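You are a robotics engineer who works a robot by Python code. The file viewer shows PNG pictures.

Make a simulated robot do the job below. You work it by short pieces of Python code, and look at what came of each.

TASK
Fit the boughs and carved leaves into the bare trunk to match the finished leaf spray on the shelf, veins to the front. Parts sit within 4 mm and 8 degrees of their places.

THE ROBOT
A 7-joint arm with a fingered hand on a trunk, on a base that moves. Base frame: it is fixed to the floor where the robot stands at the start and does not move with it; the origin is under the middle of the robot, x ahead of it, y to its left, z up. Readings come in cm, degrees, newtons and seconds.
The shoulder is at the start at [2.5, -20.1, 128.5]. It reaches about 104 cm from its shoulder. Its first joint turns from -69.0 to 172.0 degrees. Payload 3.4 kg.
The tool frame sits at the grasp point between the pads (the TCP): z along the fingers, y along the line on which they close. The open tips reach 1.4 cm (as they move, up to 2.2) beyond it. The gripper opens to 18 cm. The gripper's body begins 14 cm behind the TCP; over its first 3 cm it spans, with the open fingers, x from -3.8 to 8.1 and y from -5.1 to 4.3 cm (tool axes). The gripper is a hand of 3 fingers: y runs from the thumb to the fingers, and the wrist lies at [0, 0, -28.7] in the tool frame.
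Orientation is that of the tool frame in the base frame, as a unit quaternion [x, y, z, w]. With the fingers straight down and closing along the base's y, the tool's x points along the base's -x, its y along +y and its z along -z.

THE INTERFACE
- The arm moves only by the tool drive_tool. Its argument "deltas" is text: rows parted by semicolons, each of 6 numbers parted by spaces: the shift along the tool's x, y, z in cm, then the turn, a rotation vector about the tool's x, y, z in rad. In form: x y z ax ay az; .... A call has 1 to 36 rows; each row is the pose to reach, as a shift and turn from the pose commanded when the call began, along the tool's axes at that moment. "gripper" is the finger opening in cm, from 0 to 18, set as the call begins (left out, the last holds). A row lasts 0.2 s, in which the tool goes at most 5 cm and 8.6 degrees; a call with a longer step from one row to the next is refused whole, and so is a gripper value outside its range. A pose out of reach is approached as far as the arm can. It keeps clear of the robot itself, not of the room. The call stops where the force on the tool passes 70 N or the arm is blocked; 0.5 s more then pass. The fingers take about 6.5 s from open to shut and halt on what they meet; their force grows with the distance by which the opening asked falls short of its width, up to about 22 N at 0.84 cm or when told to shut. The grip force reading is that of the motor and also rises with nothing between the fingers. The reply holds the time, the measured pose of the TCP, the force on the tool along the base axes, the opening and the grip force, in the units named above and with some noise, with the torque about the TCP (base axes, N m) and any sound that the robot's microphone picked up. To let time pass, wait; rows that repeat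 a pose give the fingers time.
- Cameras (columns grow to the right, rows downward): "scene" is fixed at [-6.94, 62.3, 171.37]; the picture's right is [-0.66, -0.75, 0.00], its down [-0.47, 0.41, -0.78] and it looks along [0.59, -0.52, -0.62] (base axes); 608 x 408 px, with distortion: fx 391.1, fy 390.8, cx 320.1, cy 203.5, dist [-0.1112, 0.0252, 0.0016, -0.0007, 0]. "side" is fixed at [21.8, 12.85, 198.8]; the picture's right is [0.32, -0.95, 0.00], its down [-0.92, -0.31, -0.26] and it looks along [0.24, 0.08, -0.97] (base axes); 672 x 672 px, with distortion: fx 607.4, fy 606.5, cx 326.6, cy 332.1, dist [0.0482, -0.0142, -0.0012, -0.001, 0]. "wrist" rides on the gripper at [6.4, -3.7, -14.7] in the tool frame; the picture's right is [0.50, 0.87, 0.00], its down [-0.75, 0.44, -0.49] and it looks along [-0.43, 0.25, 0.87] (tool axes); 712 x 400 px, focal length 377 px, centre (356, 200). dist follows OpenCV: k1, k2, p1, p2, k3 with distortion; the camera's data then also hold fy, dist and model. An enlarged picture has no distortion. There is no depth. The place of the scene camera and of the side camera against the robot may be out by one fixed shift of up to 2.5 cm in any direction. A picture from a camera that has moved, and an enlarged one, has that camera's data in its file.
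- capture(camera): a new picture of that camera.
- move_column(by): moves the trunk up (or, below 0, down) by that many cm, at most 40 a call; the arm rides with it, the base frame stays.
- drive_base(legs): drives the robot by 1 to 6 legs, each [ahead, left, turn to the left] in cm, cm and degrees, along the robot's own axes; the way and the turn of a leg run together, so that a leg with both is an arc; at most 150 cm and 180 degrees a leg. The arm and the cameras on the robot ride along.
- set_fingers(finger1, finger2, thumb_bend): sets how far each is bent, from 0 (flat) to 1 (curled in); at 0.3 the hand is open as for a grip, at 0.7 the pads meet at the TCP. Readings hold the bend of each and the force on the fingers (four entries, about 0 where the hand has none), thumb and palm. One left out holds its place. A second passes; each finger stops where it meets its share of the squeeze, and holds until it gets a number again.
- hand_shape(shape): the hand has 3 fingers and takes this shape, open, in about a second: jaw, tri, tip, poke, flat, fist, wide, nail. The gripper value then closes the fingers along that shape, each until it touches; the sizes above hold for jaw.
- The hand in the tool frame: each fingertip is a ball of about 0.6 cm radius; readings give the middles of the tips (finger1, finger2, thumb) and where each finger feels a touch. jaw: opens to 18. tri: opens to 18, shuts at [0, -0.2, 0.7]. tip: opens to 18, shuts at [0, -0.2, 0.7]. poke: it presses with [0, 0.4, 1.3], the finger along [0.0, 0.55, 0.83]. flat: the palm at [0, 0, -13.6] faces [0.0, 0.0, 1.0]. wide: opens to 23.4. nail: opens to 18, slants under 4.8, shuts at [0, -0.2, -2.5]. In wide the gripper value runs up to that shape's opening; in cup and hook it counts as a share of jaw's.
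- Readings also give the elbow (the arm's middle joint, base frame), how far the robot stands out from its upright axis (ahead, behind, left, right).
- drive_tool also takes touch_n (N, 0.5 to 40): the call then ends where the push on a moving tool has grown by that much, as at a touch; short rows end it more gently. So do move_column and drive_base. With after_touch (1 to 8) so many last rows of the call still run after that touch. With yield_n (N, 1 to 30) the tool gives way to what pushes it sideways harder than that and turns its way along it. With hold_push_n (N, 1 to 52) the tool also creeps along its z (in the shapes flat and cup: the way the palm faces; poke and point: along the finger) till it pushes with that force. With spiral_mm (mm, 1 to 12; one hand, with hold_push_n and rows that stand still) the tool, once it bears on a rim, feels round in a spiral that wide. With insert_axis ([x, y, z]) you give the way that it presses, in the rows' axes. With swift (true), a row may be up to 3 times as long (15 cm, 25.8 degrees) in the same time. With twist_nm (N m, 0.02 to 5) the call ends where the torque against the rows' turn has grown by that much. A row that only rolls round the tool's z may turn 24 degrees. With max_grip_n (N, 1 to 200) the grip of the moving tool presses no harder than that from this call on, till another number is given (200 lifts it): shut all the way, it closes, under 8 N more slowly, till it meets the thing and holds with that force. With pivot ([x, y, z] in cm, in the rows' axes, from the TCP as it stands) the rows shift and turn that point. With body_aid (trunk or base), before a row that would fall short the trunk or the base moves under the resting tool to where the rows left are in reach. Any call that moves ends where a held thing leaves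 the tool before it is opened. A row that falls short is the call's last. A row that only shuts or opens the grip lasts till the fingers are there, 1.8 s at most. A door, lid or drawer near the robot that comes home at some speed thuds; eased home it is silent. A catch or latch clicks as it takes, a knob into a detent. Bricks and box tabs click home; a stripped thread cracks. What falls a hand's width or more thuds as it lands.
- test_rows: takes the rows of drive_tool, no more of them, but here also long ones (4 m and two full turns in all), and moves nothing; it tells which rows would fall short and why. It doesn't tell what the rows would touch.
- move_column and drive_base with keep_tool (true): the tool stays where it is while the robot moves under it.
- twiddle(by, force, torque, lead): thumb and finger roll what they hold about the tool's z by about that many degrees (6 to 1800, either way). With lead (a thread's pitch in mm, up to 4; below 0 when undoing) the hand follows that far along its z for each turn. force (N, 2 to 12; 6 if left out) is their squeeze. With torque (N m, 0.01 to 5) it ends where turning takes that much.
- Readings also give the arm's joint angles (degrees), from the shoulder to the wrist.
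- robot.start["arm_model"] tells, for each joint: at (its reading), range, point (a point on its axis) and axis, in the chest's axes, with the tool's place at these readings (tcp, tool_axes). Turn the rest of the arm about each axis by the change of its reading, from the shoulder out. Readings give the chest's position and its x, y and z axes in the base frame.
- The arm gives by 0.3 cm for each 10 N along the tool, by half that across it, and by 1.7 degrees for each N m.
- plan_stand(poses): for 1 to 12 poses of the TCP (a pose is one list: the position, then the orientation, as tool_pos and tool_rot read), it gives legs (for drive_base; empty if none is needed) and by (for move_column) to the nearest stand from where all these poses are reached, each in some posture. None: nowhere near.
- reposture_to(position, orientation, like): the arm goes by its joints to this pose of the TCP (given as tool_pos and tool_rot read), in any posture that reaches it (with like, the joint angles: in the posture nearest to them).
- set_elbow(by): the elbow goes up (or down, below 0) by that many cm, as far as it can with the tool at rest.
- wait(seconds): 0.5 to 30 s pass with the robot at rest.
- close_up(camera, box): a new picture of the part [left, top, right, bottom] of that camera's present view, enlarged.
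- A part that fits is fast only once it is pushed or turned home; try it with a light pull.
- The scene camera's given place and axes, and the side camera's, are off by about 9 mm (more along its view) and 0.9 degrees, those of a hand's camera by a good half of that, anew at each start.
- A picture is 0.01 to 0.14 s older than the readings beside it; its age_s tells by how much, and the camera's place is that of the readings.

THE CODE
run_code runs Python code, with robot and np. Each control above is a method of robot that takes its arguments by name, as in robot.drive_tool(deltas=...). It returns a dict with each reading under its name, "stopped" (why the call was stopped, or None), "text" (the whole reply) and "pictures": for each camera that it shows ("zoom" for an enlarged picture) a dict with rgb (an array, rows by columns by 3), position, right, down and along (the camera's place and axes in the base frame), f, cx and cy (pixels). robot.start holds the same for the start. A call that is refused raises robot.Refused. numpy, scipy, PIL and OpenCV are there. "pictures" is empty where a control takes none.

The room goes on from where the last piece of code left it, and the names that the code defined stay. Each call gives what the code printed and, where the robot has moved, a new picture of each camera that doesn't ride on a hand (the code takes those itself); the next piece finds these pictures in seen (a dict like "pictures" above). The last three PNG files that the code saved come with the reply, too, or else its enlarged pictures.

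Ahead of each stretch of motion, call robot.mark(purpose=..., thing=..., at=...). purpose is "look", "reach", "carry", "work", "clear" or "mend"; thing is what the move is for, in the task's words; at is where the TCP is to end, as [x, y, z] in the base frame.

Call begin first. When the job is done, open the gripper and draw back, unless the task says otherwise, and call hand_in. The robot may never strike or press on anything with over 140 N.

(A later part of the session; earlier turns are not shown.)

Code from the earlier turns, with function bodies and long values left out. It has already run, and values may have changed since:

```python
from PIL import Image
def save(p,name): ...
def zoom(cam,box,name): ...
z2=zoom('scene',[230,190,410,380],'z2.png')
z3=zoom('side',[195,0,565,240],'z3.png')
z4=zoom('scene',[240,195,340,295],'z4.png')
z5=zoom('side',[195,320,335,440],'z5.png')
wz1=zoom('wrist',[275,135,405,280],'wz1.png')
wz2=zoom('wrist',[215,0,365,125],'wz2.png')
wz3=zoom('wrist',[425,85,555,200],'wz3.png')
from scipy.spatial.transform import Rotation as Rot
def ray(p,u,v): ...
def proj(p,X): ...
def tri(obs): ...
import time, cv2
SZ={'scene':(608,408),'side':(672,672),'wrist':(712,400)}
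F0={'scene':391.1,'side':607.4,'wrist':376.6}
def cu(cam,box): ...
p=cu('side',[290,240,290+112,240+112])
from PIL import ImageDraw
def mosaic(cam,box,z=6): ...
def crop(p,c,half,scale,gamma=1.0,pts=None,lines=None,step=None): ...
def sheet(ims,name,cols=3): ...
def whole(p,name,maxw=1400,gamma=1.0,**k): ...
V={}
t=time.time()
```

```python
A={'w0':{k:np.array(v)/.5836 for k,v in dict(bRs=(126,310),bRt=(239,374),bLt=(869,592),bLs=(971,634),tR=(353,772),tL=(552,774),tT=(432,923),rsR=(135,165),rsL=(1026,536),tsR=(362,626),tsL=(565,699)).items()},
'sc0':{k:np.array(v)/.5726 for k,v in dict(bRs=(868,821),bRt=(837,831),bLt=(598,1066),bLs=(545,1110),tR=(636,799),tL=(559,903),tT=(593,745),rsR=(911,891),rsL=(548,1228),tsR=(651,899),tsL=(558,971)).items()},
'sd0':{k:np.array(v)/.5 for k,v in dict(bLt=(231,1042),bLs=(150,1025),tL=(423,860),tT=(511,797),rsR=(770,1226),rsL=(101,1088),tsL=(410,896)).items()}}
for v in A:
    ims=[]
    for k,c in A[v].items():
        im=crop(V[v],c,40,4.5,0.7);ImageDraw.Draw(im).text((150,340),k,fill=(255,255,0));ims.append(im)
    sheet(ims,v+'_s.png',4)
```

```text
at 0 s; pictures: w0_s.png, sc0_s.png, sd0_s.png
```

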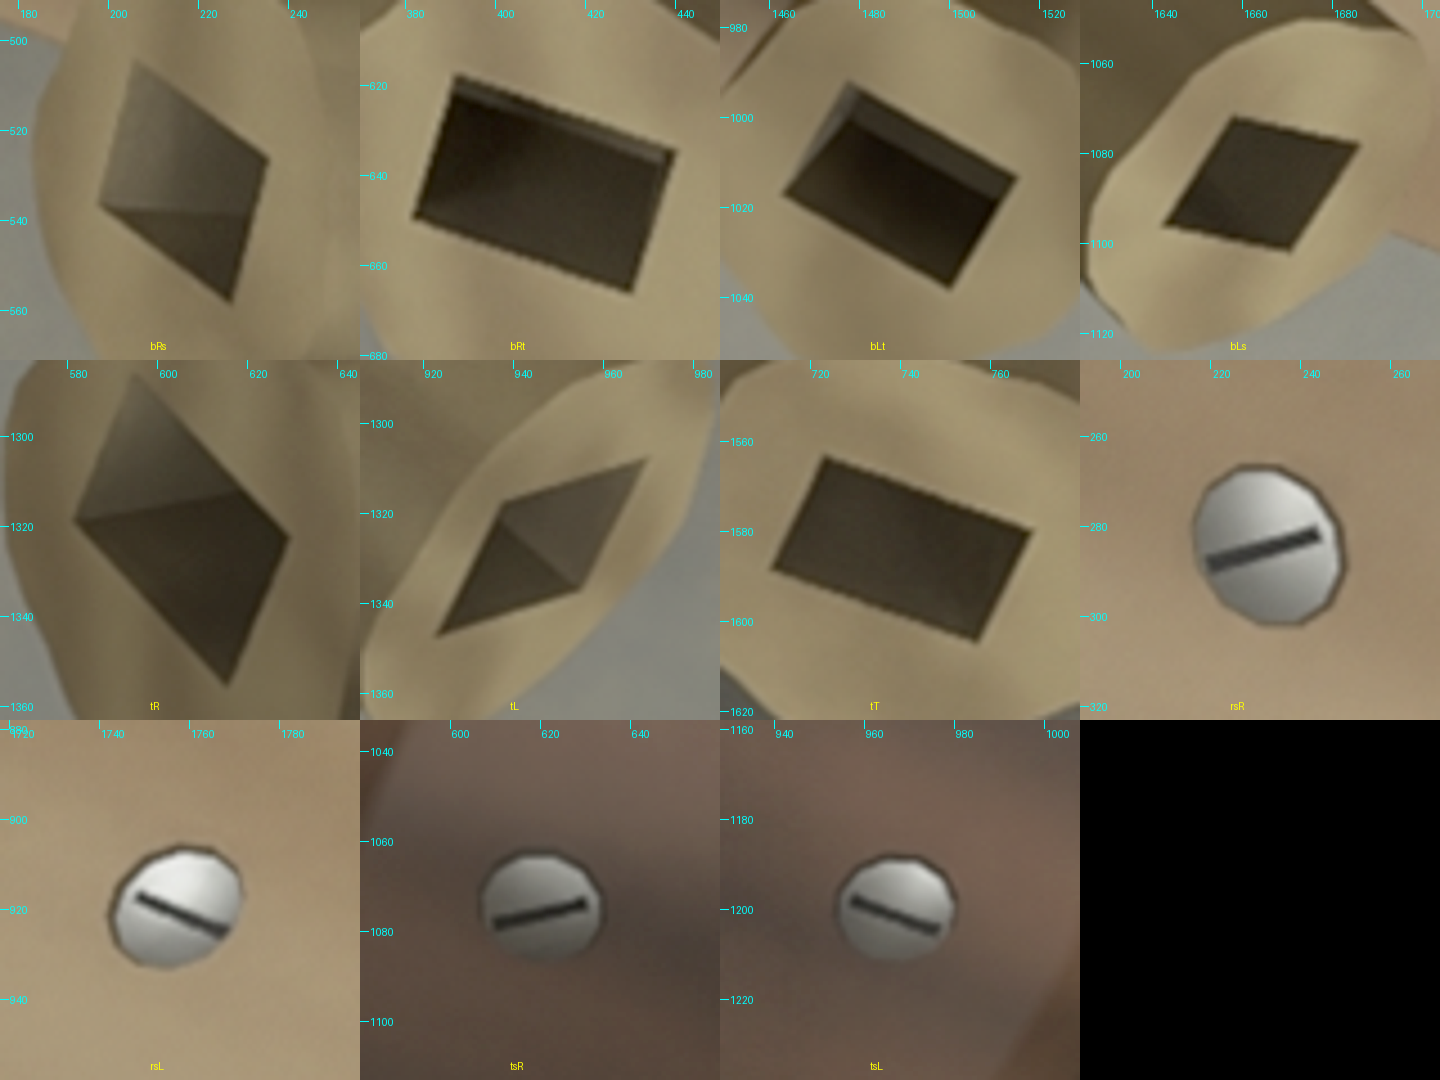

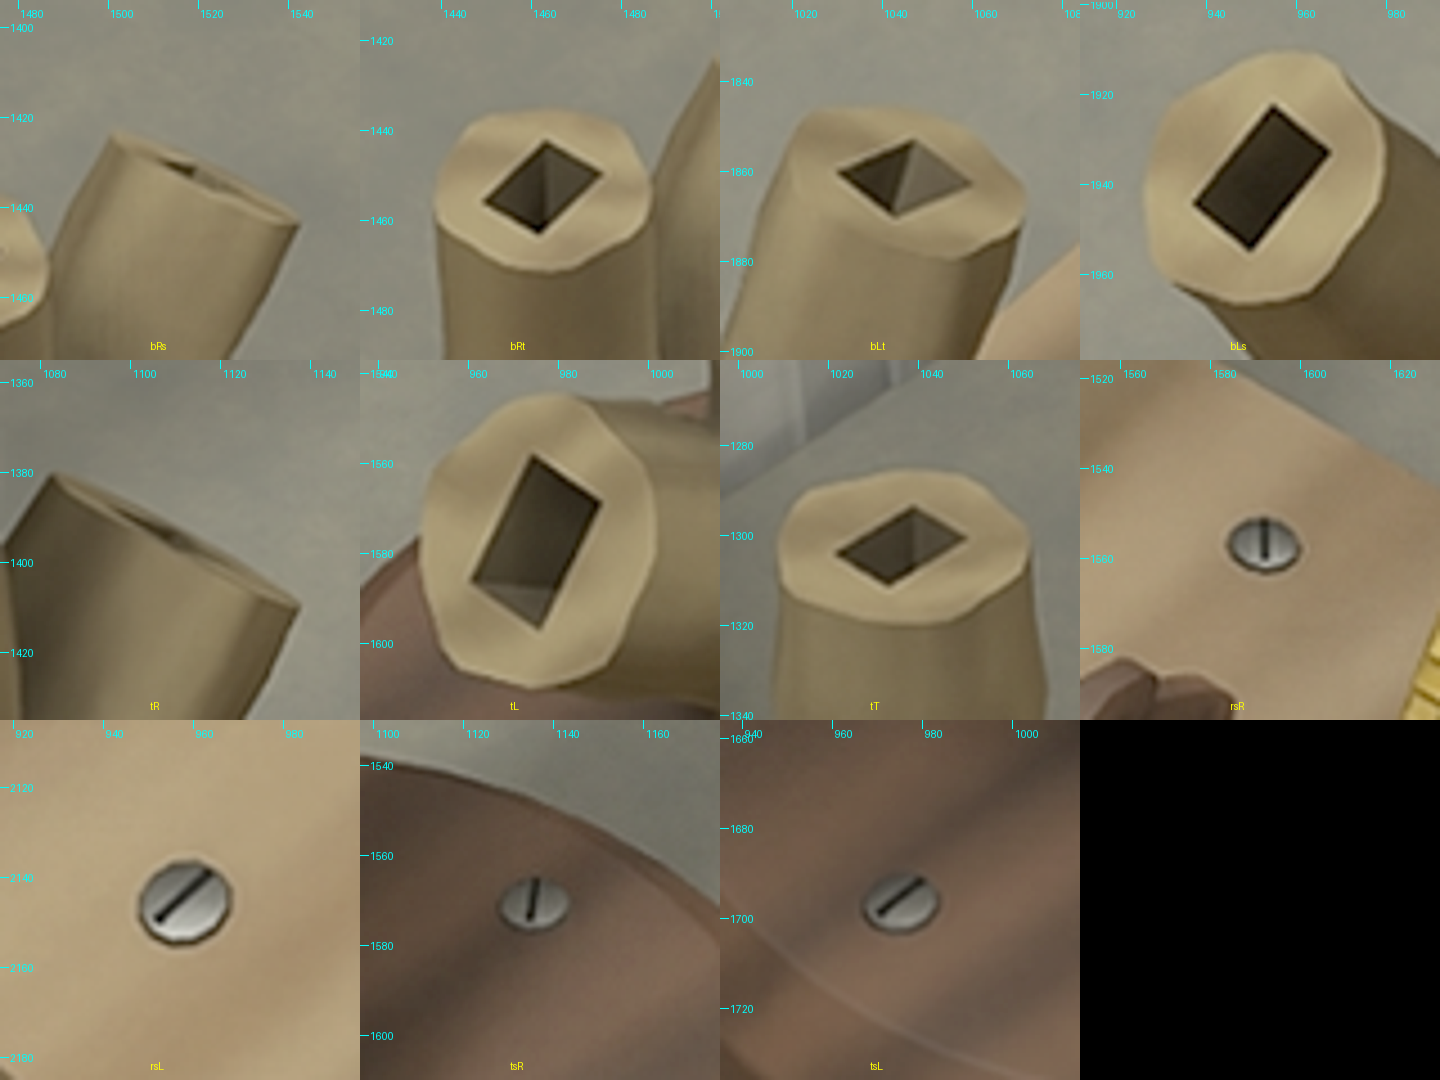

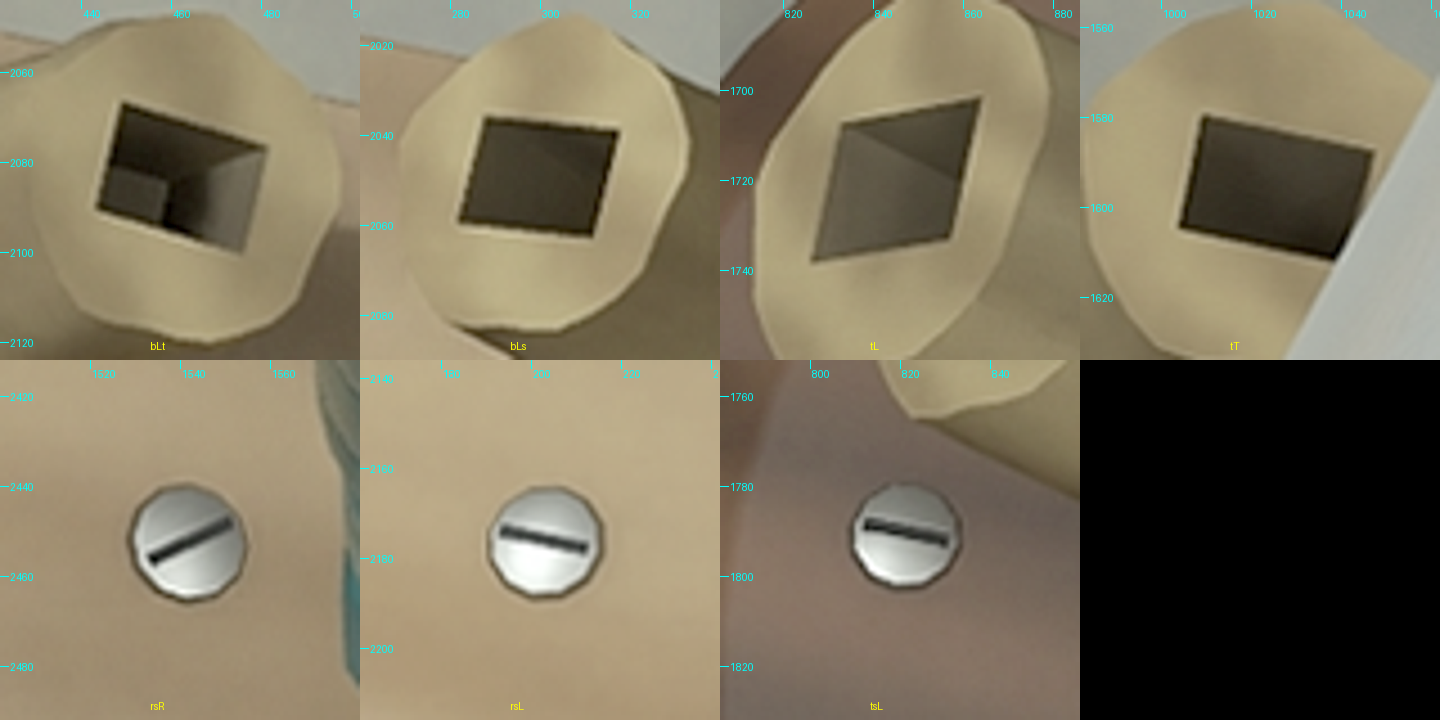

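```python
OBS=[]  # (view, name, corner index or None, u, v, sigma)
def addsheet(v,cent,d,half=40,scale=4.5,cols=4,sig=0.5):
    keys=list(cent.keys());W=int(2*half*scale)
    for k,val in d.items():
        i=keys.index(k);ox,oy=(i%cols)*W,(i//cols)*W
        x0,y0=int(round(cent[k][0]-half)),int(round(cent[k][1]-half))
        cv=lambda q:((q[0]-ox)/scale+x0,(q[1]-oy)/scale+y0)
        if isinstance(val,list):
            for j,q in enumerate(val):
                if q is not None: OBS.append((v,k,j,*cv(q),sig))
        else: OBS.append((v,k,None,*cv(val),val[2] if len(val)>2 else sig))
addsheet('w0',A['w0'],dict(bRs=[(269,159),(135,59),(98,206),(233,304)],bRt=[(678,150),(455,73),(412,218),(633,294)],bLt=[(1018,177),(849,81),(782,194),(950,290)],bLs=[(1361,144),(1233,116),(1163,225),(1291,253)],tR=[(290,538),(135,371),(73,520),(228,687)],tL=[(650,457),(503,502),(435,638),(582,590)],tT=[(1033,530),(824,455),(770,569),(978,644)],rsR=(1264,549),rsL=(182,915),tsR=(541,914),tsL=(895,916)))
addsheet('sc0',A['sc0'],dict(bRt=[(539,235),(603,173),(546,141),(483,201)],bLt=[(895,217),(973,184),(914,140),(837,172)],bLs=[(1250,251),(1331,152),(1273,104),(1193,203)],tL=[(540,630),(602,502),(533,454),(471,581)],tT=[(889,587),(968,538),(913,506),(835,553)],bRs=(200,175,1.5),tR=(172,535,1.5),rsR=(1265,539),rsL=(184,896),tsR=(533,899),tsL=(901,897)))
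addsheet('sd0',A['sd0'],dict(bLt=[(96,209),(244,255),(269,147),(121,101)],bLs=[(458,222),(594,238),(621,131),(485,116)],tL=[(811,263),(950,238),(982,96),(841,123)],tT=[(1178,227),None,(1376,151),(1202,114)],rsR=(190,541),rsL=(544,540),tsL=(906,533)))
B={'w0':{k:np.array(v)/.5836 for k,v in dict(rkFL=(1149,419),rkBL=(1000,644),rkBR=(58,268),sgTR=(146,1110),sgBR=(118,1195),hdA=(1045,1170),smTR=(250,1281),smBR=(241,1324)).items()},
'sc0':{k:np.array(v)/.5726 for k,v in dict(rkFL=(599,1314),rkBL=(474,1205),rkFR=(991,917),sgTR=(597,566),sgBR=(598,606),sgTL=(435,657),sgBL=(440,698),hdA=(194,976),shFL=(272,740),shBL=(128,640),shBR=(562,437),yTip=(238,241),gTip=(521,80),rTip=(611,222),smTL=(444,607),smTR=(529,563)).items()},
'sd0':{k:np.array(v)/.5 for k,v in dict(rkFL=(43,1190),rkBL=(91,1002),rkFR=(786,1345),sgTL=(388,577),sgBL=(390,611),shFL=(142,522),shBL=(218,241),shBR=(996,378),yTip=(341,17),gTip=(968,20),rTip=(1079,267),smTL=(448,538),smTR=(607,568)).items()}}
def mksheet(v,cent,name,half=40,scale=4.5,cols=4,gamma=0.7):
    ims=[]
    for k,c in cent.items():
        im=crop(V[v],c,half,scale,gamma);ImageDraw.Draw(im).text((im.width//2-30,im.height-20),k,fill=(255,255,0));ims.append(im)
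    sheet(ims,name,cols)
for v in B: mksheet(v,B[v],v+'_s.png')
```

```text
at 0 s; pictures: w0_s.png, sc0_s.png, sd0_s.png
```

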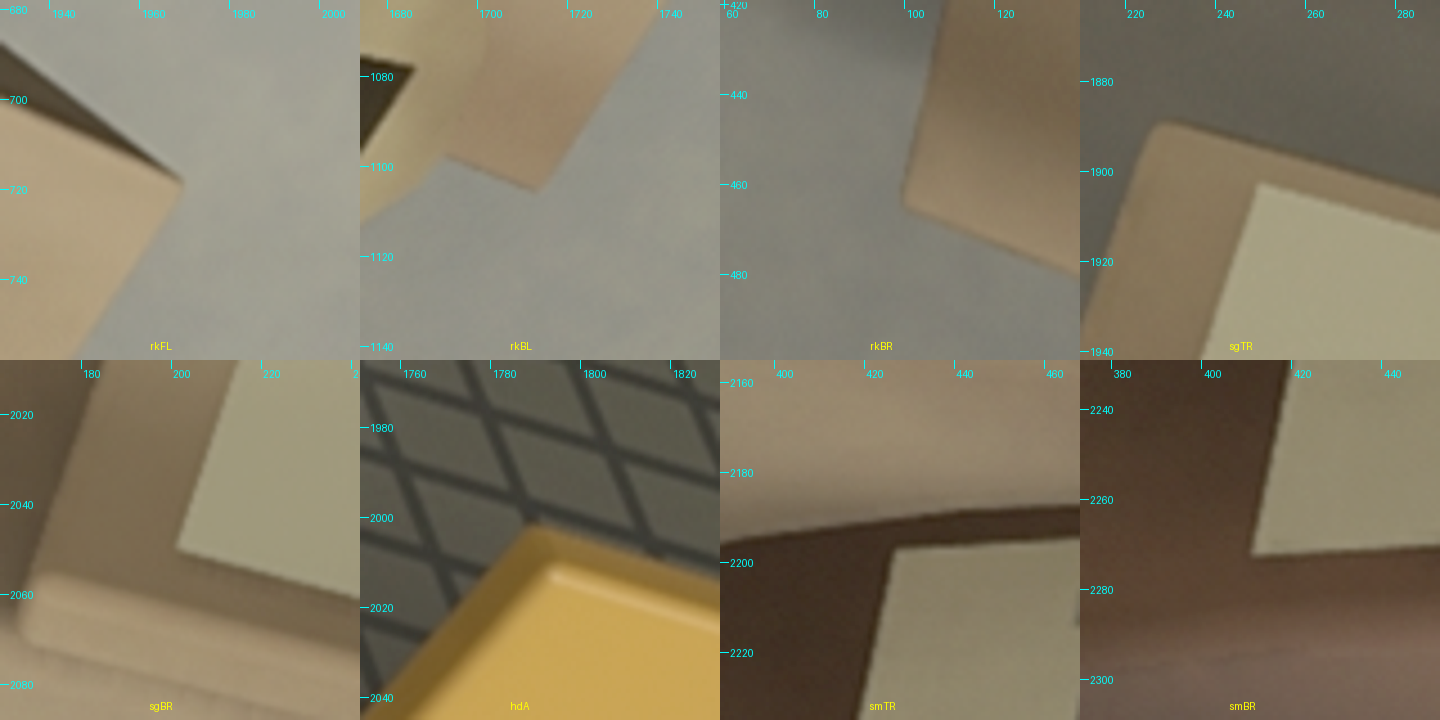

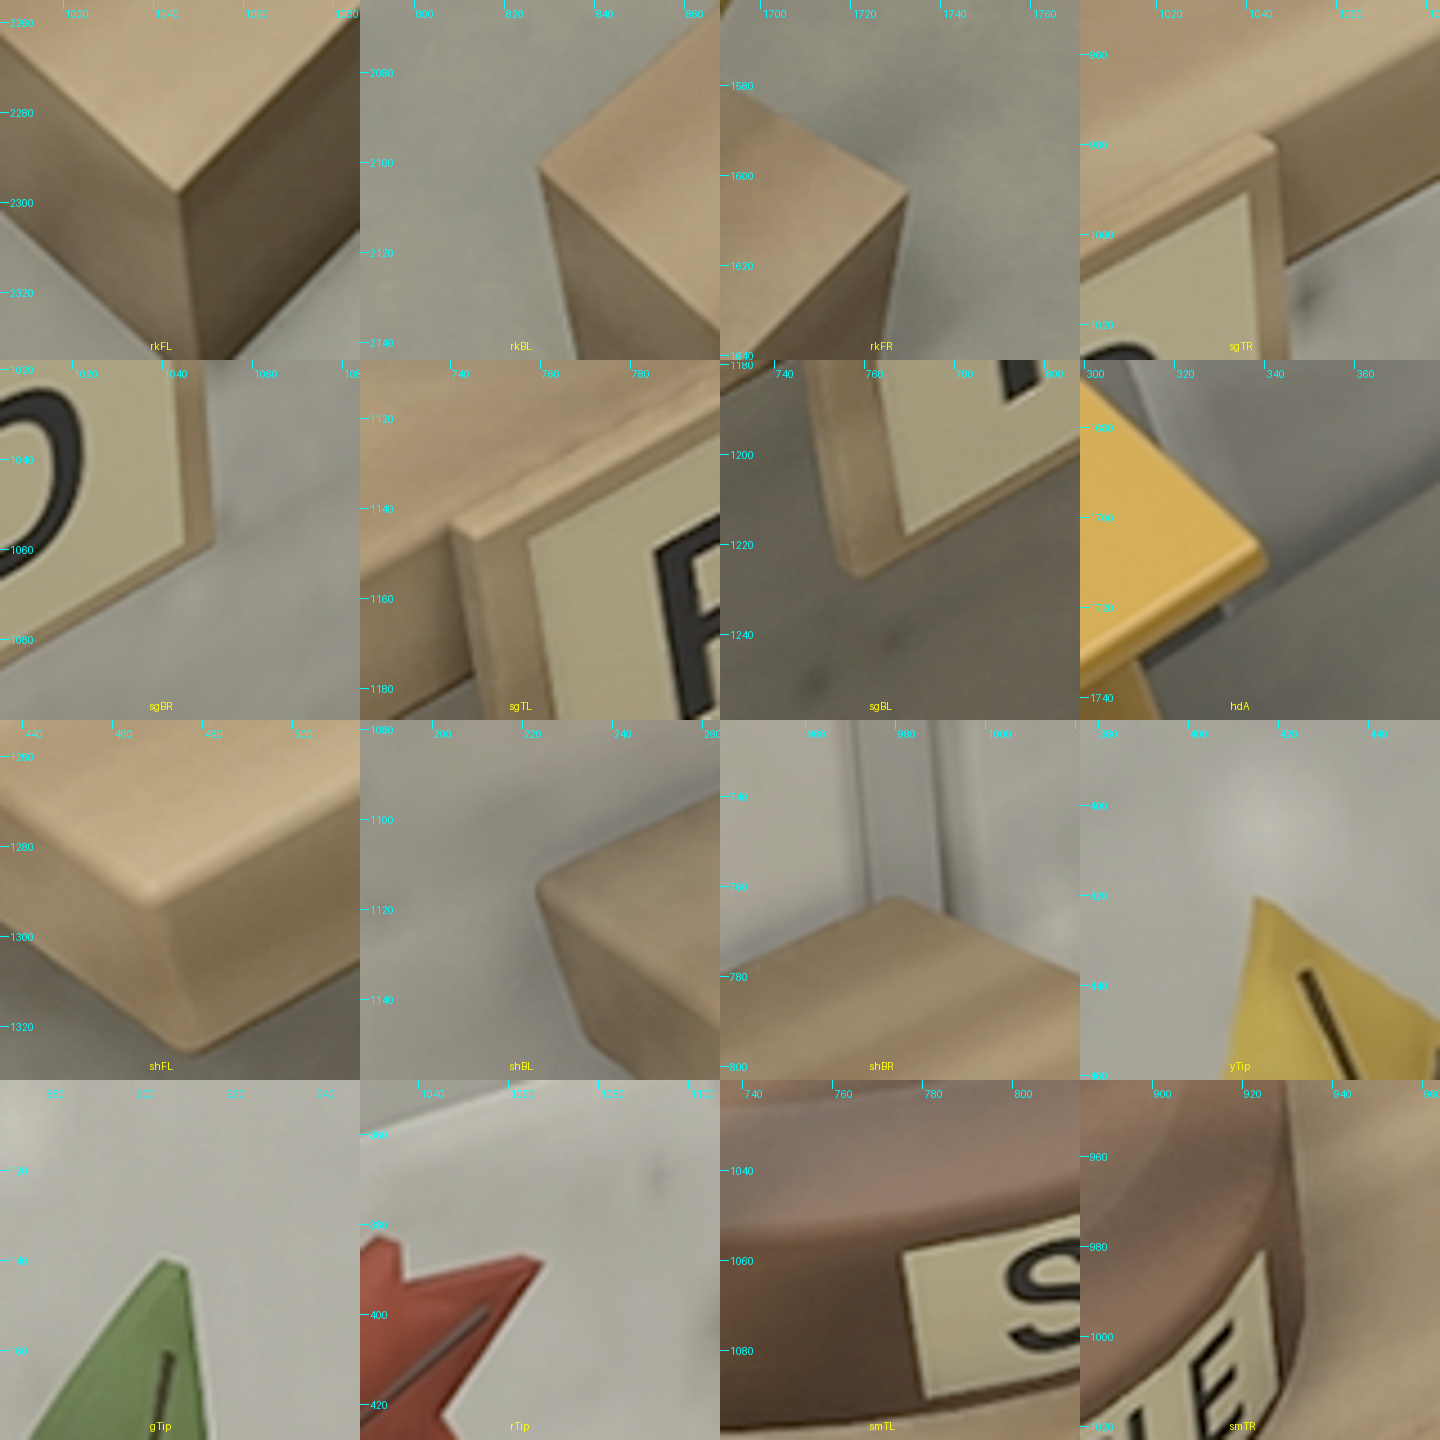

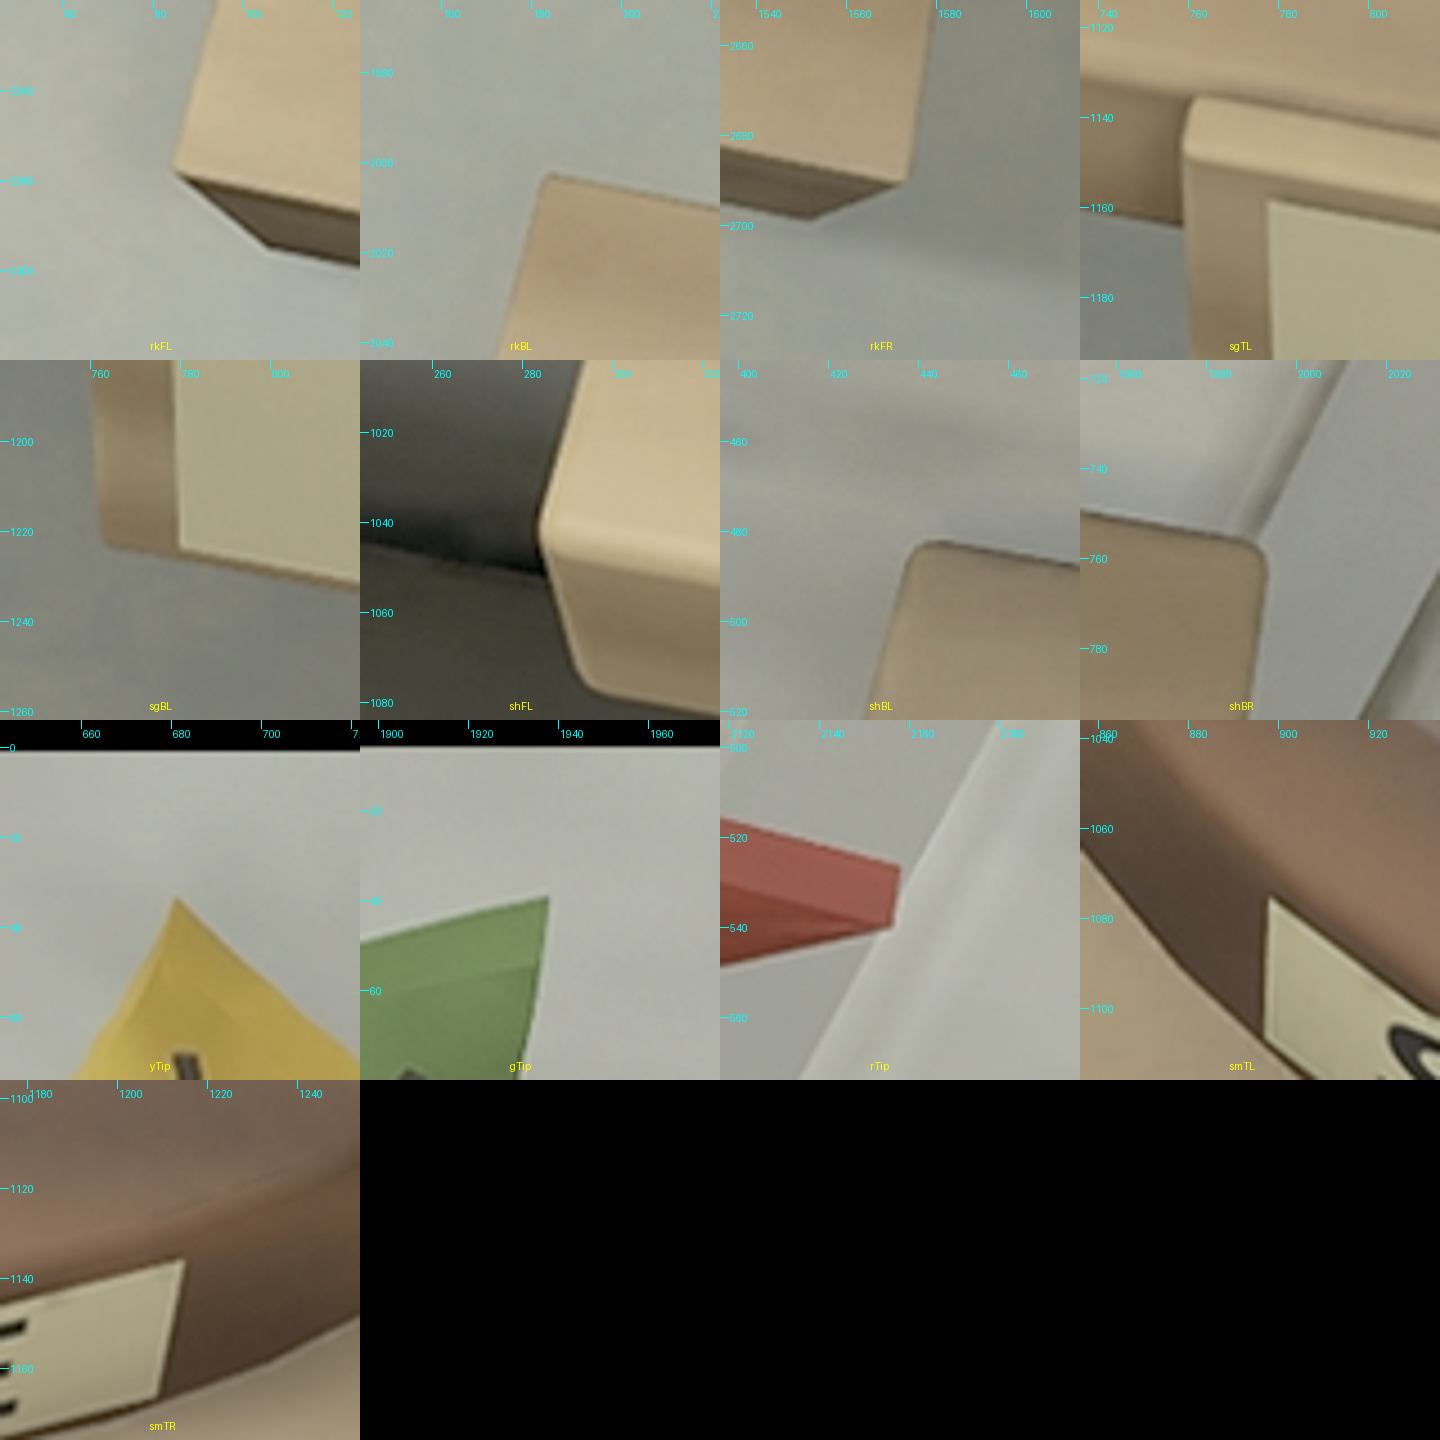

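```python
Bw={ {'sgTR':'sgBR','sgBR':'sgTR','smTR':'smBR','smBR':'smTR'}.get(k,k):v for k,v in B['w0'].items()}
addsheet('w0',Bw,dict(rkFL=(186,183,1),rkBL=(540,193,1),rkBR=(900,206,1),sgBR=(1258,182),sgTR=(176,548),smBR=(895,549),smTR=(1251,555)))
addsheet('sc0',B['sc0'],dict(rkFL=(177,194,1),rkBL=(535,167,1),rkFR=(910,190,1),sgTR=(1249,191),sgBR=(185,541),sgTL=(528,541),sgBL=(905,537),shFL=(149,900,2),shBL=(530,884,2),shBR=(897,893,2),yTip=(1254,896,1),gTip=(163,1258,1),rTip=(544,1263,1),smTL=(903,1253),smTR=(1266,1249,1)))
addsheet('sd0',B['sd0'],dict(rkFL=(172,169,1),rkBL=(543,172,1),rkFR=(908,183,1),sgTL=(1267,200),sgBL=(180,548),shFL=(532,538,2),shBL=(915,537,2),shBR=(1271,541,2),yTip=(177,897,1),gTip=(550,897,1),rTip=(893,926,1),smTL=(1269,897),smTR=(185,1259)))
from scipy.optimize import least_squares
from scipy.sparse import lil_matrix
def orth(p):
    M=np.stack([p['right'],p['down'],p['along']],1);U,_,Vt=np.linalg.svd(M);return U@Vt
def T_of(r):
    T=np.eye(4);T[:3,:3]=Rot.from_quat(r['tool_rot']).as_matrix();T[:3,3]=r['tool_pos'];return T
def rv(v): return cv2.Rodrigues(np.asarray(v,float))[0]
def mk(R,p):
    T=np.eye(4);T[:3,:3]=R;T[:3,3]=p;return T
def ap(T,X): return np.asarray(X,float)@T[:3,:3].T+T[:3,3]
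T0=T_of(robot.start)
tips0=ap(T0,robot.start['fingertips'])
KN=[('sc0',tips0[1],744/.5726,546/.5726,4),('sc0',tips0[0],970/.5726,677/.5726,4),('sc0',tips0[2],1020.5/.5726,517/.5726,4),('sd0',tips0[0],363/.5,1327/.5,6),('sd0',tips0[2],810/.5,1236/.5,6),('w0',tips0[1],561/.5836,1148/.5836,8)]
CS=np.array([[-1,1,0],[-1,-1,0],[1,-1,0],[1,1,0]])*0.5
def frame(tilt,yaw=6.3,roll=0): return Rot.from_euler('ZXZ',[yaw,tilt,roll],degrees=True).as_rotvec()
P={'c_scene':np.zeros(7),'c_side':np.zeros(7),'c_wrist':np.zeros(7),'shift':np.zeros(3),'szS':np.array([.7,1.0]),'szB':np.array([.8,1.2])}
for k,(pos,f) in dict(tT=([55,19,108],frame(0)),tL=([54,23,97],frame(-45,6,-30)),tR=([55,15,101],frame(40,6,30)),bRt=([43,6,99],frame(0)),bRs=([43,2,98],frame(35)),bLt=([41,30,97],frame(20)),bLs=([40,35,97],frame(-20))).items(): P[k]=np.r_[pos,f]
LEVEL=[['rsR','rsL'],['tsR','tsL'],['rkFL','rkBL','rkFR','rkBR'],['sgTR','sgTL'],['sgBR','sgBL'],['shFL','shBL','shBR']]
def camof(v,P_=None):
    P_=P_ or P; p=V[v] if isinstance(v,str) else v
    if 'R0' not in p: p['R0']=orth(p)
    R=p['R0'];o=np.array(p['position'],float);c=P_['c_'+p['cam']]
    if p['cam']=='wrist':
        if isinstance(v,str) and 'v_'+v in P_:
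            e=P_['v_'+v];o=o+e[:3];R=rv(e[3:])@R
    else: o=o+P_['shift']
    o=o+R@c[:3];R=R@rv(c[3:6])
    return dict(position=o,right=R[:,0],down=R[:,1],along=R[:,2],f=p['f']*(1+c[6]),cx=p['cx'],cy=p['cy'],rgb=p['rgb'])
def point(P_,k,j):
    x=P_[k]
    if j is None: return x[:3]
    s=P_['szB'] if k in('tL','tR') or k.startswith('hB') else P_['szS']
    return x[:3]+rv(x[3:])@(CS[j]*np.r_[s,0])
EXTRA=[]
def resid(P_):
    C={v:camof(v,P_) for v in set(o[0] for o in OBS)|set(o[0] for o in KN)}
    r=[(proj(C[v],point(P_,k,j))-(u,w_))/s for v,k,j,u,w_,s in OBS]
    r+=[(proj(C[v],X)-(u,w_))/s for v,X,u,w_,s in KN]
    d=np.radians
    r+=[P_['c_scene']/[.5,.5,.9,d(.55),d(.55),d(.55),.003],P_['c_side']/[.5,.5,.9,d(.55),d(.55),d(.55),.003],P_['c_wrist']/[.3,.3,.5,d(.3),d(.3),d(.3),.003],P_['shift']/1.4]
    for k in P_:
        if k.startswith('v_'): r.append(P_[k]/[.03,.03,.03,d(.06),d(.06),d(.06)])
    for L in LEVEL:
        z=np.array([P_[k][2] for k in L]);r.append((z-z.mean())/0.02)
    for e in EXTRA: r.append(np.atleast_1d(e(P_)))
    return np.concatenate(r)
def BA(show=True):
    for k in set(o[1] for o in OBS):
        if k not in P: P[k]=tri([(camof(o[0]),o[3],o[4]) for o in OBS if o[1]==k])[0]
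    for v in set(o[0] for o in OBS):
        if V[v]['cam']=='wrist' and 'v_'+v not in P: P['v_'+v]=np.zeros(6)
    ks=list(P);ix=np.cumsum([0]+[len(P[k]) for k in ks])
    un=lambda x:{k:x[ix[i]:ix[i+1]] for i,k in enumerate(ks)}
    s=least_squares(lambda x:resid(un(x)),np.concatenate([P[k] for k in ks]),x_scale='jac',loss='soft_l1',f_scale=2.5,max_nfev=40)
    P.update(un(s.x));global SD
    SD=un(np.sqrt(np.diag(np.linalg.pinv(s.jac.T@s.jac))))
    r=resid(P);print('rms',np.sqrt(np.mean(r**2)),len(r),len(s.x),s.nfev)
    for i,o in enumerate(OBS+KN):
        if np.abs(r[2*i:2*i+2]).max()>2.5: print('  out',o[:3],r[2*i:2*i+2]*o[-1])
    if show:
        for k in ks:
            if len(P[k])==6 and not k.startswith('v_'): print(k,P[k][:3],SD[k][:3],'Z',rv(P[k][3:])[:,2],'Y',rv(P[k][3:])[:,1],np.degrees(SD[k][3:]))
            elif k[:2] in('c_','v_'): print(k,P[k][:3],np.degrees(P[k][3:6]),P[k][6:],SD[k][:3])
            else: print(k,P[k],SD[k])
t=time.time();BA();print(time.time()-t)
```

```text
rms 135.55051790568007 279 139 40
  out ('w0', 'bRs', 3) [-0.107  1.426]
  out ('sc0', 'bRs', None) [ 15.267 -29.926]
  out ('sc0', 'rsR', None) [-0.389  2.404]
  out ('sd0', 'tL', 0) [-0.562 -1.353]
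  out ('sd0', 'tL', 3) [-0.444 -1.269]
  out ('sd0', 'rsR', None) [-0.008 -5.622]
  out ('sd0', 'tsL', None) [-0.952 -2.839]
  out ('sc0', 'rkFL', None) [ 0.692 -3.773]
  out ('sc0', 'rkBL', None) [ 1.943 -5.889]
  out ('sc0', 'rkFR', None) [  31.145 -128.577]
  out ('sc0', 'sgTR', None) [0.061 2.491]
  out ('sc0', 'sgBR', None) [-0.005  2.624]
  out ('sc0', 'shFL', None) [ 0.003 -5.273]
  out ('sc0', 'gTip', None) [-4.207 -1.938]
  out ('sd0', 'smTR', None) [1.308 8.071]
  out ('sc0', array([ 42.818,  15.885, 128.693]), 1299.336360461055) [ 3.307 23.892]
  out ('sc0', array([ 26.158,  15.878, 128.716]), 1694.0272441494935) [-4.625 21.386]
  out ('sc0', array([ 34.559,   1.471, 128.731]), 1782.221446035627) [-2.759 24.36 ]
  out ('sd0', array([ 26.158,  15.878, 128.716]), 726.0) [37.049  7.874]
  out ('sd0', array([ 34.559,   1.471, 128.731]), 1620.0) [20.264 11.644]
  out ('w0', array([ 42.818,  15.885, 128.693]), 961.2748457847841) [-60.588 -62.593]
c_scene [0.651 0.494 1.204] [-0.313  0.632 -0.077] [0.014] [0.41  0.453 0.679]
c_side [-0.142  0.098  0.392] [ 0.001 -0.143 -0.286] [0.011] [0.43  0.39  0.628]
c_wrist [ 0.003  0.003 -0.01 ] [-0.249 -0.057  0.014] [-0.009] [0.168 0.147 0.268]
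shift [-0.228  0.144 -0.79 ] [0.497 0.455 0.615]
szS [0.684 0.995] [0.009 0.01 ]
szB [0.966 1.351] [0.016 0.025]
tT [ 54.953  19.08  109.27 ] [0.27  0.168 0.385] Z [-0.031 -0.066  0.997] Y [-0.131  0.99   0.062] [1.222 1.573 0.648]
tL [54.253 23.676 97.265] [0.298 0.187 0.488] Z [-0.089  0.737  0.67 ] Y [-0.087  0.664 -0.743] [0.765 1.055 0.601]
tR [ 55.34   15.312 101.934] [0.298 0.173 0.455] Z [ 0.094 -0.713  0.695] Y [-0.085  0.689  0.719] [1.287 1.475 0.705]
bRt [ 43.838   5.238 100.413] [0.213 0.186 0.443] Z [-0.045  0.108  0.993] Y [-0.132  0.985 -0.113] [1.769 2.192 0.671]
bRs [ 43.436   1.236 101.205] [0.358 0.238 0.922] Z [ 0.086 -0.653  0.753] Y [-0.117  0.744  0.658] [1.053 1.213 0.637]
bLt [40.665 30.352 96.971] [0.217 0.205 0.474] Z [ 0.035 -0.441  0.897] Y [-0.116  0.889  0.442] [1.221 1.667 0.563]
bLs [40.069 35.016 97.103] [0.221 0.232 0.476] Z [-0.067  0.376  0.924] Y [-0.108  0.918 -0.381] [0.817 1.221 0.517]
sgBL [ 60.209  27.489 114.722] [0.305 0.202 0.356]
rsL [36.723 37.751 90.734] [0.233 0.254 0.536]
smBR [-29.943  -9.439 187.025] [0.263 0.348 0.348]
tsR [55.438 14.329 90.545] [0.327 0.189 0.557]
rkFR [ 34.152  -3.038 100.833] [ 1.653  2.119 12.611]
rkBR [ 27.674   7.711 145.416] [ 37.567  21.13  105.773]
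tsL [54.117 24.367 90.533] [0.318 0.196 0.556]
smTR [ 62.915  17.658 120.063] [0.325 0.177 0.333]
sgTL [ 60.242  27.517 118.04 ] [0.3   0.201 0.336]
shBR [ 79.891   2.897 118.422] [0.486 0.254 0.37 ]
shBL [ 74.912  41.597 118.41 ] [0.444 0.312 0.37 ]
sgTR [ 62.02   12.886 118.039] [0.312 0.175 0.335]
rTip [ 70.532   3.756 138.416] [0.371 0.214 0.3  ]
smTL [ 62.194  25.197 120.034] [0.312 0.194 0.329]
rsR [41.848 -1.972 90.79 ] [0.239 0.254 0.537]
gTip [ 69.896  10.854 148.704] [0.366 0.198 0.309]
sgBR [ 62.024  12.884 114.729] [0.319 0.177 0.356]
shFL [ 59.065  39.656 118.41 ] [0.309 0.274 0.37 ]
rkFL [30.001 38.836 90.614] [0.223 0.264 0.534]
rkBL [41.441 40.235 90.858] [0.256 0.275 0.552]
yTip [ 67.603  31.521 143.948] [0.349 0.237 0.299]
v_w0 [-0.     0.003  0.022] [ 0.018 -0.2   -0.072] [] [0.03  0.03  0.032]
7.6386399269104
at 0 s; pictures: none, as the robot has not moved
```

```python
OBS=[o for o in OBS if o[1]!='smBR'];P.pop('smBR');P.pop('rkFR');P['rkBR']=np.array([46.8,-3.2,90.8])
for k in('c_scene','c_side','c_wrist'):P[k]=np.zeros(7)
def BA(show=True,loss='linear'):
    for k in set(o[1] for o in OBS):
        if k not in P: P[k]=tri([(camof(o[0]),o[3],o[4]) for o in OBS if o[1]==k])[0]
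    for v in set(o[0] for o in OBS):
        if V[v]['cam']=='wrist' and 'v_'+v not in P: P['v_'+v]=np.zeros(6)
    ks=list(P);ix=np.cumsum([0]+[len(P[k]) for k in ks])
    un=lambda x:{k:x[ix[i]:ix[i+1]] for i,k in enumerate(ks)}
    s=least_squares(lambda x:resid(un(x)),np.concatenate([P[k] for k in ks]),x_scale='jac',loss=loss,f_scale=2.5,max_nfev=25,ftol=1e-5)
    P.update(un(s.x));global SD
    SD=un(np.sqrt(np.diag(np.linalg.pinv(s.jac.T@s.jac))))
    r=resid(P);print('rms',np.sqrt(np.mean(r**2)),len(r),len(s.x),s.nfev)
    for i,o in enumerate(OBS+KN):
        if np.abs(r[2*i:2*i+2]).max()>2.5: print('  out',o[:3],r[2*i:2*i+2]*o[-1])
    if show:
        for k in (ks if show is True else show):
            if len(P[k])==6 and not k.startswith('v_'): print(k,P[k][:3],SD[k][:3],'Z',rv(P[k][3:])[:,2],'Y',rv(P[k][3:])[:,1],np.degrees(SD[k][3:]))
            elif k[:2] in('c_','v_'): print(k,P[k][:3],np.degrees(P[k][3:6]),P[k][6:],SD[k][:3])
            else: print(k,P[k],SD[k])
BA()
```

```text
rms 0.35694097262142666 277 136 4
c_scene [ 0.002 -0.156  1.036] [-0.879  0.602  0.008] [0.001] [0.363 0.4   0.552]
c_side [-0.202  0.264  0.422] [ 0.369 -0.419 -0.344] [0.] [0.401 0.362 0.539]
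c_wrist [-0.458 -0.247  0.387] [-0.069 -0.237  0.207] [0.001] [0.079 0.08  0.14 ]
shift [-0.11  -0.862 -2.121] [0.438 0.399 0.521]
szS [0.707 1.012] [0.007 0.008]
szB [0.985 1.377] [0.013 0.022]
tT [ 55.599  18.747 107.649] [0.168 0.09  0.192] Z [ 0.001 -0.055  0.998] Y [-0.126  0.991  0.055] [0.982 1.186 0.578]
tL [54.969 23.46  95.267] [0.192 0.107 0.27 ] Z [-0.087  0.737  0.67 ] Y [-0.089  0.664 -0.742] [0.701 0.947 0.523]
tR [ 56.053  14.943 100.046] [0.196 0.091 0.255] Z [ 0.098 -0.712  0.695] Y [-0.078  0.691  0.719] [1.203 1.365 0.673]
bRt [44.328  4.694 98.473] [0.145 0.088 0.237] Z [-0.018  0.108  0.994] Y [-0.13   0.986 -0.109] [1.696 2.003 0.634]
bRs [44.893  0.194 96.496] [0.163 0.113 0.282] Z [ 0.083 -0.613  0.786] Y [-0.103  0.779  0.619] [0.802 1.196 0.572]
bLt [41.102 30.226 95.165] [0.145 0.118 0.26 ] Z [ 0.059 -0.445  0.893] Y [-0.113  0.886  0.449] [1.171 1.547 0.522]
bLs [40.503 34.954 95.317] [0.149 0.14  0.262] Z [-0.054  0.378  0.924] Y [-0.11   0.918 -0.382] [0.756 1.119 0.469]
sgBL [ 60.907  27.25  113.206] [0.189 0.127 0.171]
rsL [37.127 37.784 88.728] [0.164 0.156 0.308]
tsR [56.157 13.943 88.3  ] [0.218 0.1   0.321]
rkBR [47.598 -3.956 88.541] [0.2   0.151 0.311]
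tsL [54.86  24.19  88.297] [0.21  0.112 0.32 ]
smTR [ 63.814  17.316 118.59 ] [0.199 0.105 0.15 ]
sgTL [ 60.908  27.253 116.6  ] [0.185 0.127 0.154]
shBR [ 80.973   2.277 116.821] [0.32  0.166 0.186]
shBL [ 75.989  41.632 116.819] [0.287 0.221 0.186]
sgTR [ 62.755  12.444 116.608] [0.196 0.098 0.154]
rTip [ 71.314   3.054 137.052] [0.245 0.13  0.134]
smTL [ 62.896  24.891 118.591] [0.193 0.122 0.149]
rsR [42.236 -2.647 88.724] [0.173 0.137 0.308]
gTip [ 70.576  10.199 147.487] [0.239 0.124 0.144]
sgBR [ 62.764  12.442 113.217] [0.201 0.099 0.171]
shFL [ 59.811  39.605 116.821] [0.199 0.184 0.185]
rkFL [30.291 38.915 88.541] [0.161 0.163 0.31 ]
rkBL [41.995 40.407 88.541] [0.18  0.172 0.311]
yTip [ 68.217  31.159 142.842] [0.224 0.162 0.134]
v_w0 [ 0.001 -0.005 -0.002] [-0.002 -0.004 -0.012] [] [0.03 0.03 0.03]
rkFR [35.904 -5.45  88.54 ] [0.165 0.153 0.31 ]
at 0 s; pictures: none, as the robot has not moved
```

```python
def setW():
    global Wf,Wi,YAW
    d=P['rsL']-P['rsR'];YAW=np.arctan2(-d[0],d[1])
    o=(P['tsL']+P['tsR'])/2;o[2]=0
    Wf=mk(rv([0,0,YAW]),o);Wi=np.linalg.inv(Wf)
setW();print(np.degrees(YAW),Wf[:3,3])
def showW(keys=None):
    for k in keys or P:
        if k[:2] in('c_','v_','sz') or k=='shift':continue
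        s=''
        if len(P[k])==6:
            R=Wi[:3,:3]@rv(P[k][3:]);s='tiltLeft %.1f  back %.1f roll %.1f'%(np.degrees(np.arctan2(R[1,2],R[2,2])),np.degrees(np.arcsin(R[0,2])),np.degrees(-np.arcsin(R[0,1])))
        print(k,ap(Wi,P[k][:3]),s)
showW()
def rectify(v,x,yr,zr,ppc=30,T=None,gamma=0.75,grid=1,lines=None):
    # front view: columns run to the right (-y), rows down
    T=Wf if T is None else T
    C=camof(v);ys=yr[0]-(np.arange(int((yr[0]-yr[1])*ppc))+.5)/ppc;zs=zr[1]-(np.arange(int((zr[1]-zr[0])*ppc))+.5)/ppc
    Y,Z=np.meshgrid(ys,zs);uv=proj(C,ap(T,np.stack([np.full_like(Y,x),Y,Z],-1))).astype(np.float32)-0.5
    a=cv2.remap(C['rgb'],uv[...,0],uv[...,1],cv2.INTER_CUBIC)
    im=Image.fromarray((255*(a/255.)**gamma).astype(np.uint8));d=ImageDraw.Draw(im)
    for y in np.arange(np.ceil(yr[1]/grid)*grid,yr[0],grid):
        u=(yr[0]-y)*ppc;d.line([(u,0),(u,6)],fill=(0,255,255));d.text((u+1,7),'%g'%y,fill=(0,255,255))
        for z in np.arange(np.ceil(zr[0]/grid)*grid,zr[1],grid): d.point((u,(zr[1]-z)*ppc),fill=(0,255,255))
    for z in np.arange(np.ceil(zr[0]/grid)*grid,zr[1],grid):
        w_=(zr[1]-z)*ppc;d.line([(0,w_),(6,w_)],fill=(0,255,255));d.text((8,w_-5),'%g'%z,fill=(0,255,255))
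    for L in lines or []: d.line([((yr[0]-q[0])*ppc,(zr[1]-q[1])*ppc) for q in L],fill=(255,0,255))
    return im
xs=ap(Wi,P['yTip'])[0]-0.25
sheet([rectify('sc0',xs,(24,-19),(116,153),24),rectify('sd0',xs,(24,-19),(116,153),24)],'a.png',2)
xb=ap(Wi,P['bLt'][:3])[0]
sheet([rectify('sc0',xb,(21,9),(86,101),40),rectify('sc0',xb,(-8,-20),(86,101),40),rectify('sc0',0,(7,-7),(86,110),40)],'b.png',3)
```

```text
7.202345702045223 [55.509 19.066  0.   ]
tT [  0.049  -0.328 107.649] tiltLeft -3.2  back -0.3 roll 0.0
tL [ 0.015  4.427 95.267] tiltLeft 47.9  back 0.4 roll 0.3
tR [  0.022  -4.159 100.046] tiltLeft -46.0  back 0.4 roll -0.5
bRt [-12.895 -12.857  98.473] tiltLeft 6.3  back -0.2 roll 0.3
bRs [-12.899 -17.393  96.496] tiltLeft -38.2  back 0.3 roll 0.3
bLt [-12.894  12.878  95.165] tiltLeft -26.7  back 0.2 roll 0.1
bLs [-12.895  17.644  95.317] tiltLeft 22.4  back -0.4 roll -0.4
sgBL [  6.381   7.442 113.206] 
rsL [-15.89   20.874  88.728] 
tsR [ 0.001 -5.164 88.3  ] 
rkBR [-10.734 -21.849  88.541] 
tsL [-0.001  5.164 88.297] 
smTR [  8.02   -2.778 118.59 ] 
sgTL [  6.383   7.446 116.6  ] 
shBR [ 23.158 -19.85  116.821] 
shBL [ 23.148  19.82  116.819] 
sgTR [  6.359  -7.478 116.608] 
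rTip [ 13.673 -17.868 137.052] 
smTL [  8.059   4.853 118.591] 
rsR [-15.89  -19.878  88.724] 
gTip [ 13.836 -10.687 147.487] 
sgBR [  6.367  -7.482 113.217] 
shFL [  6.843  19.837 116.821] 
rkFL [-22.53   22.853  88.541] 
rkBL [-10.732  22.867  88.541] 
yTip [ 14.124  10.404 142.842] 
rkFR [-22.524 -21.865  88.54 ]
at 0 s; pictures: b.png
```

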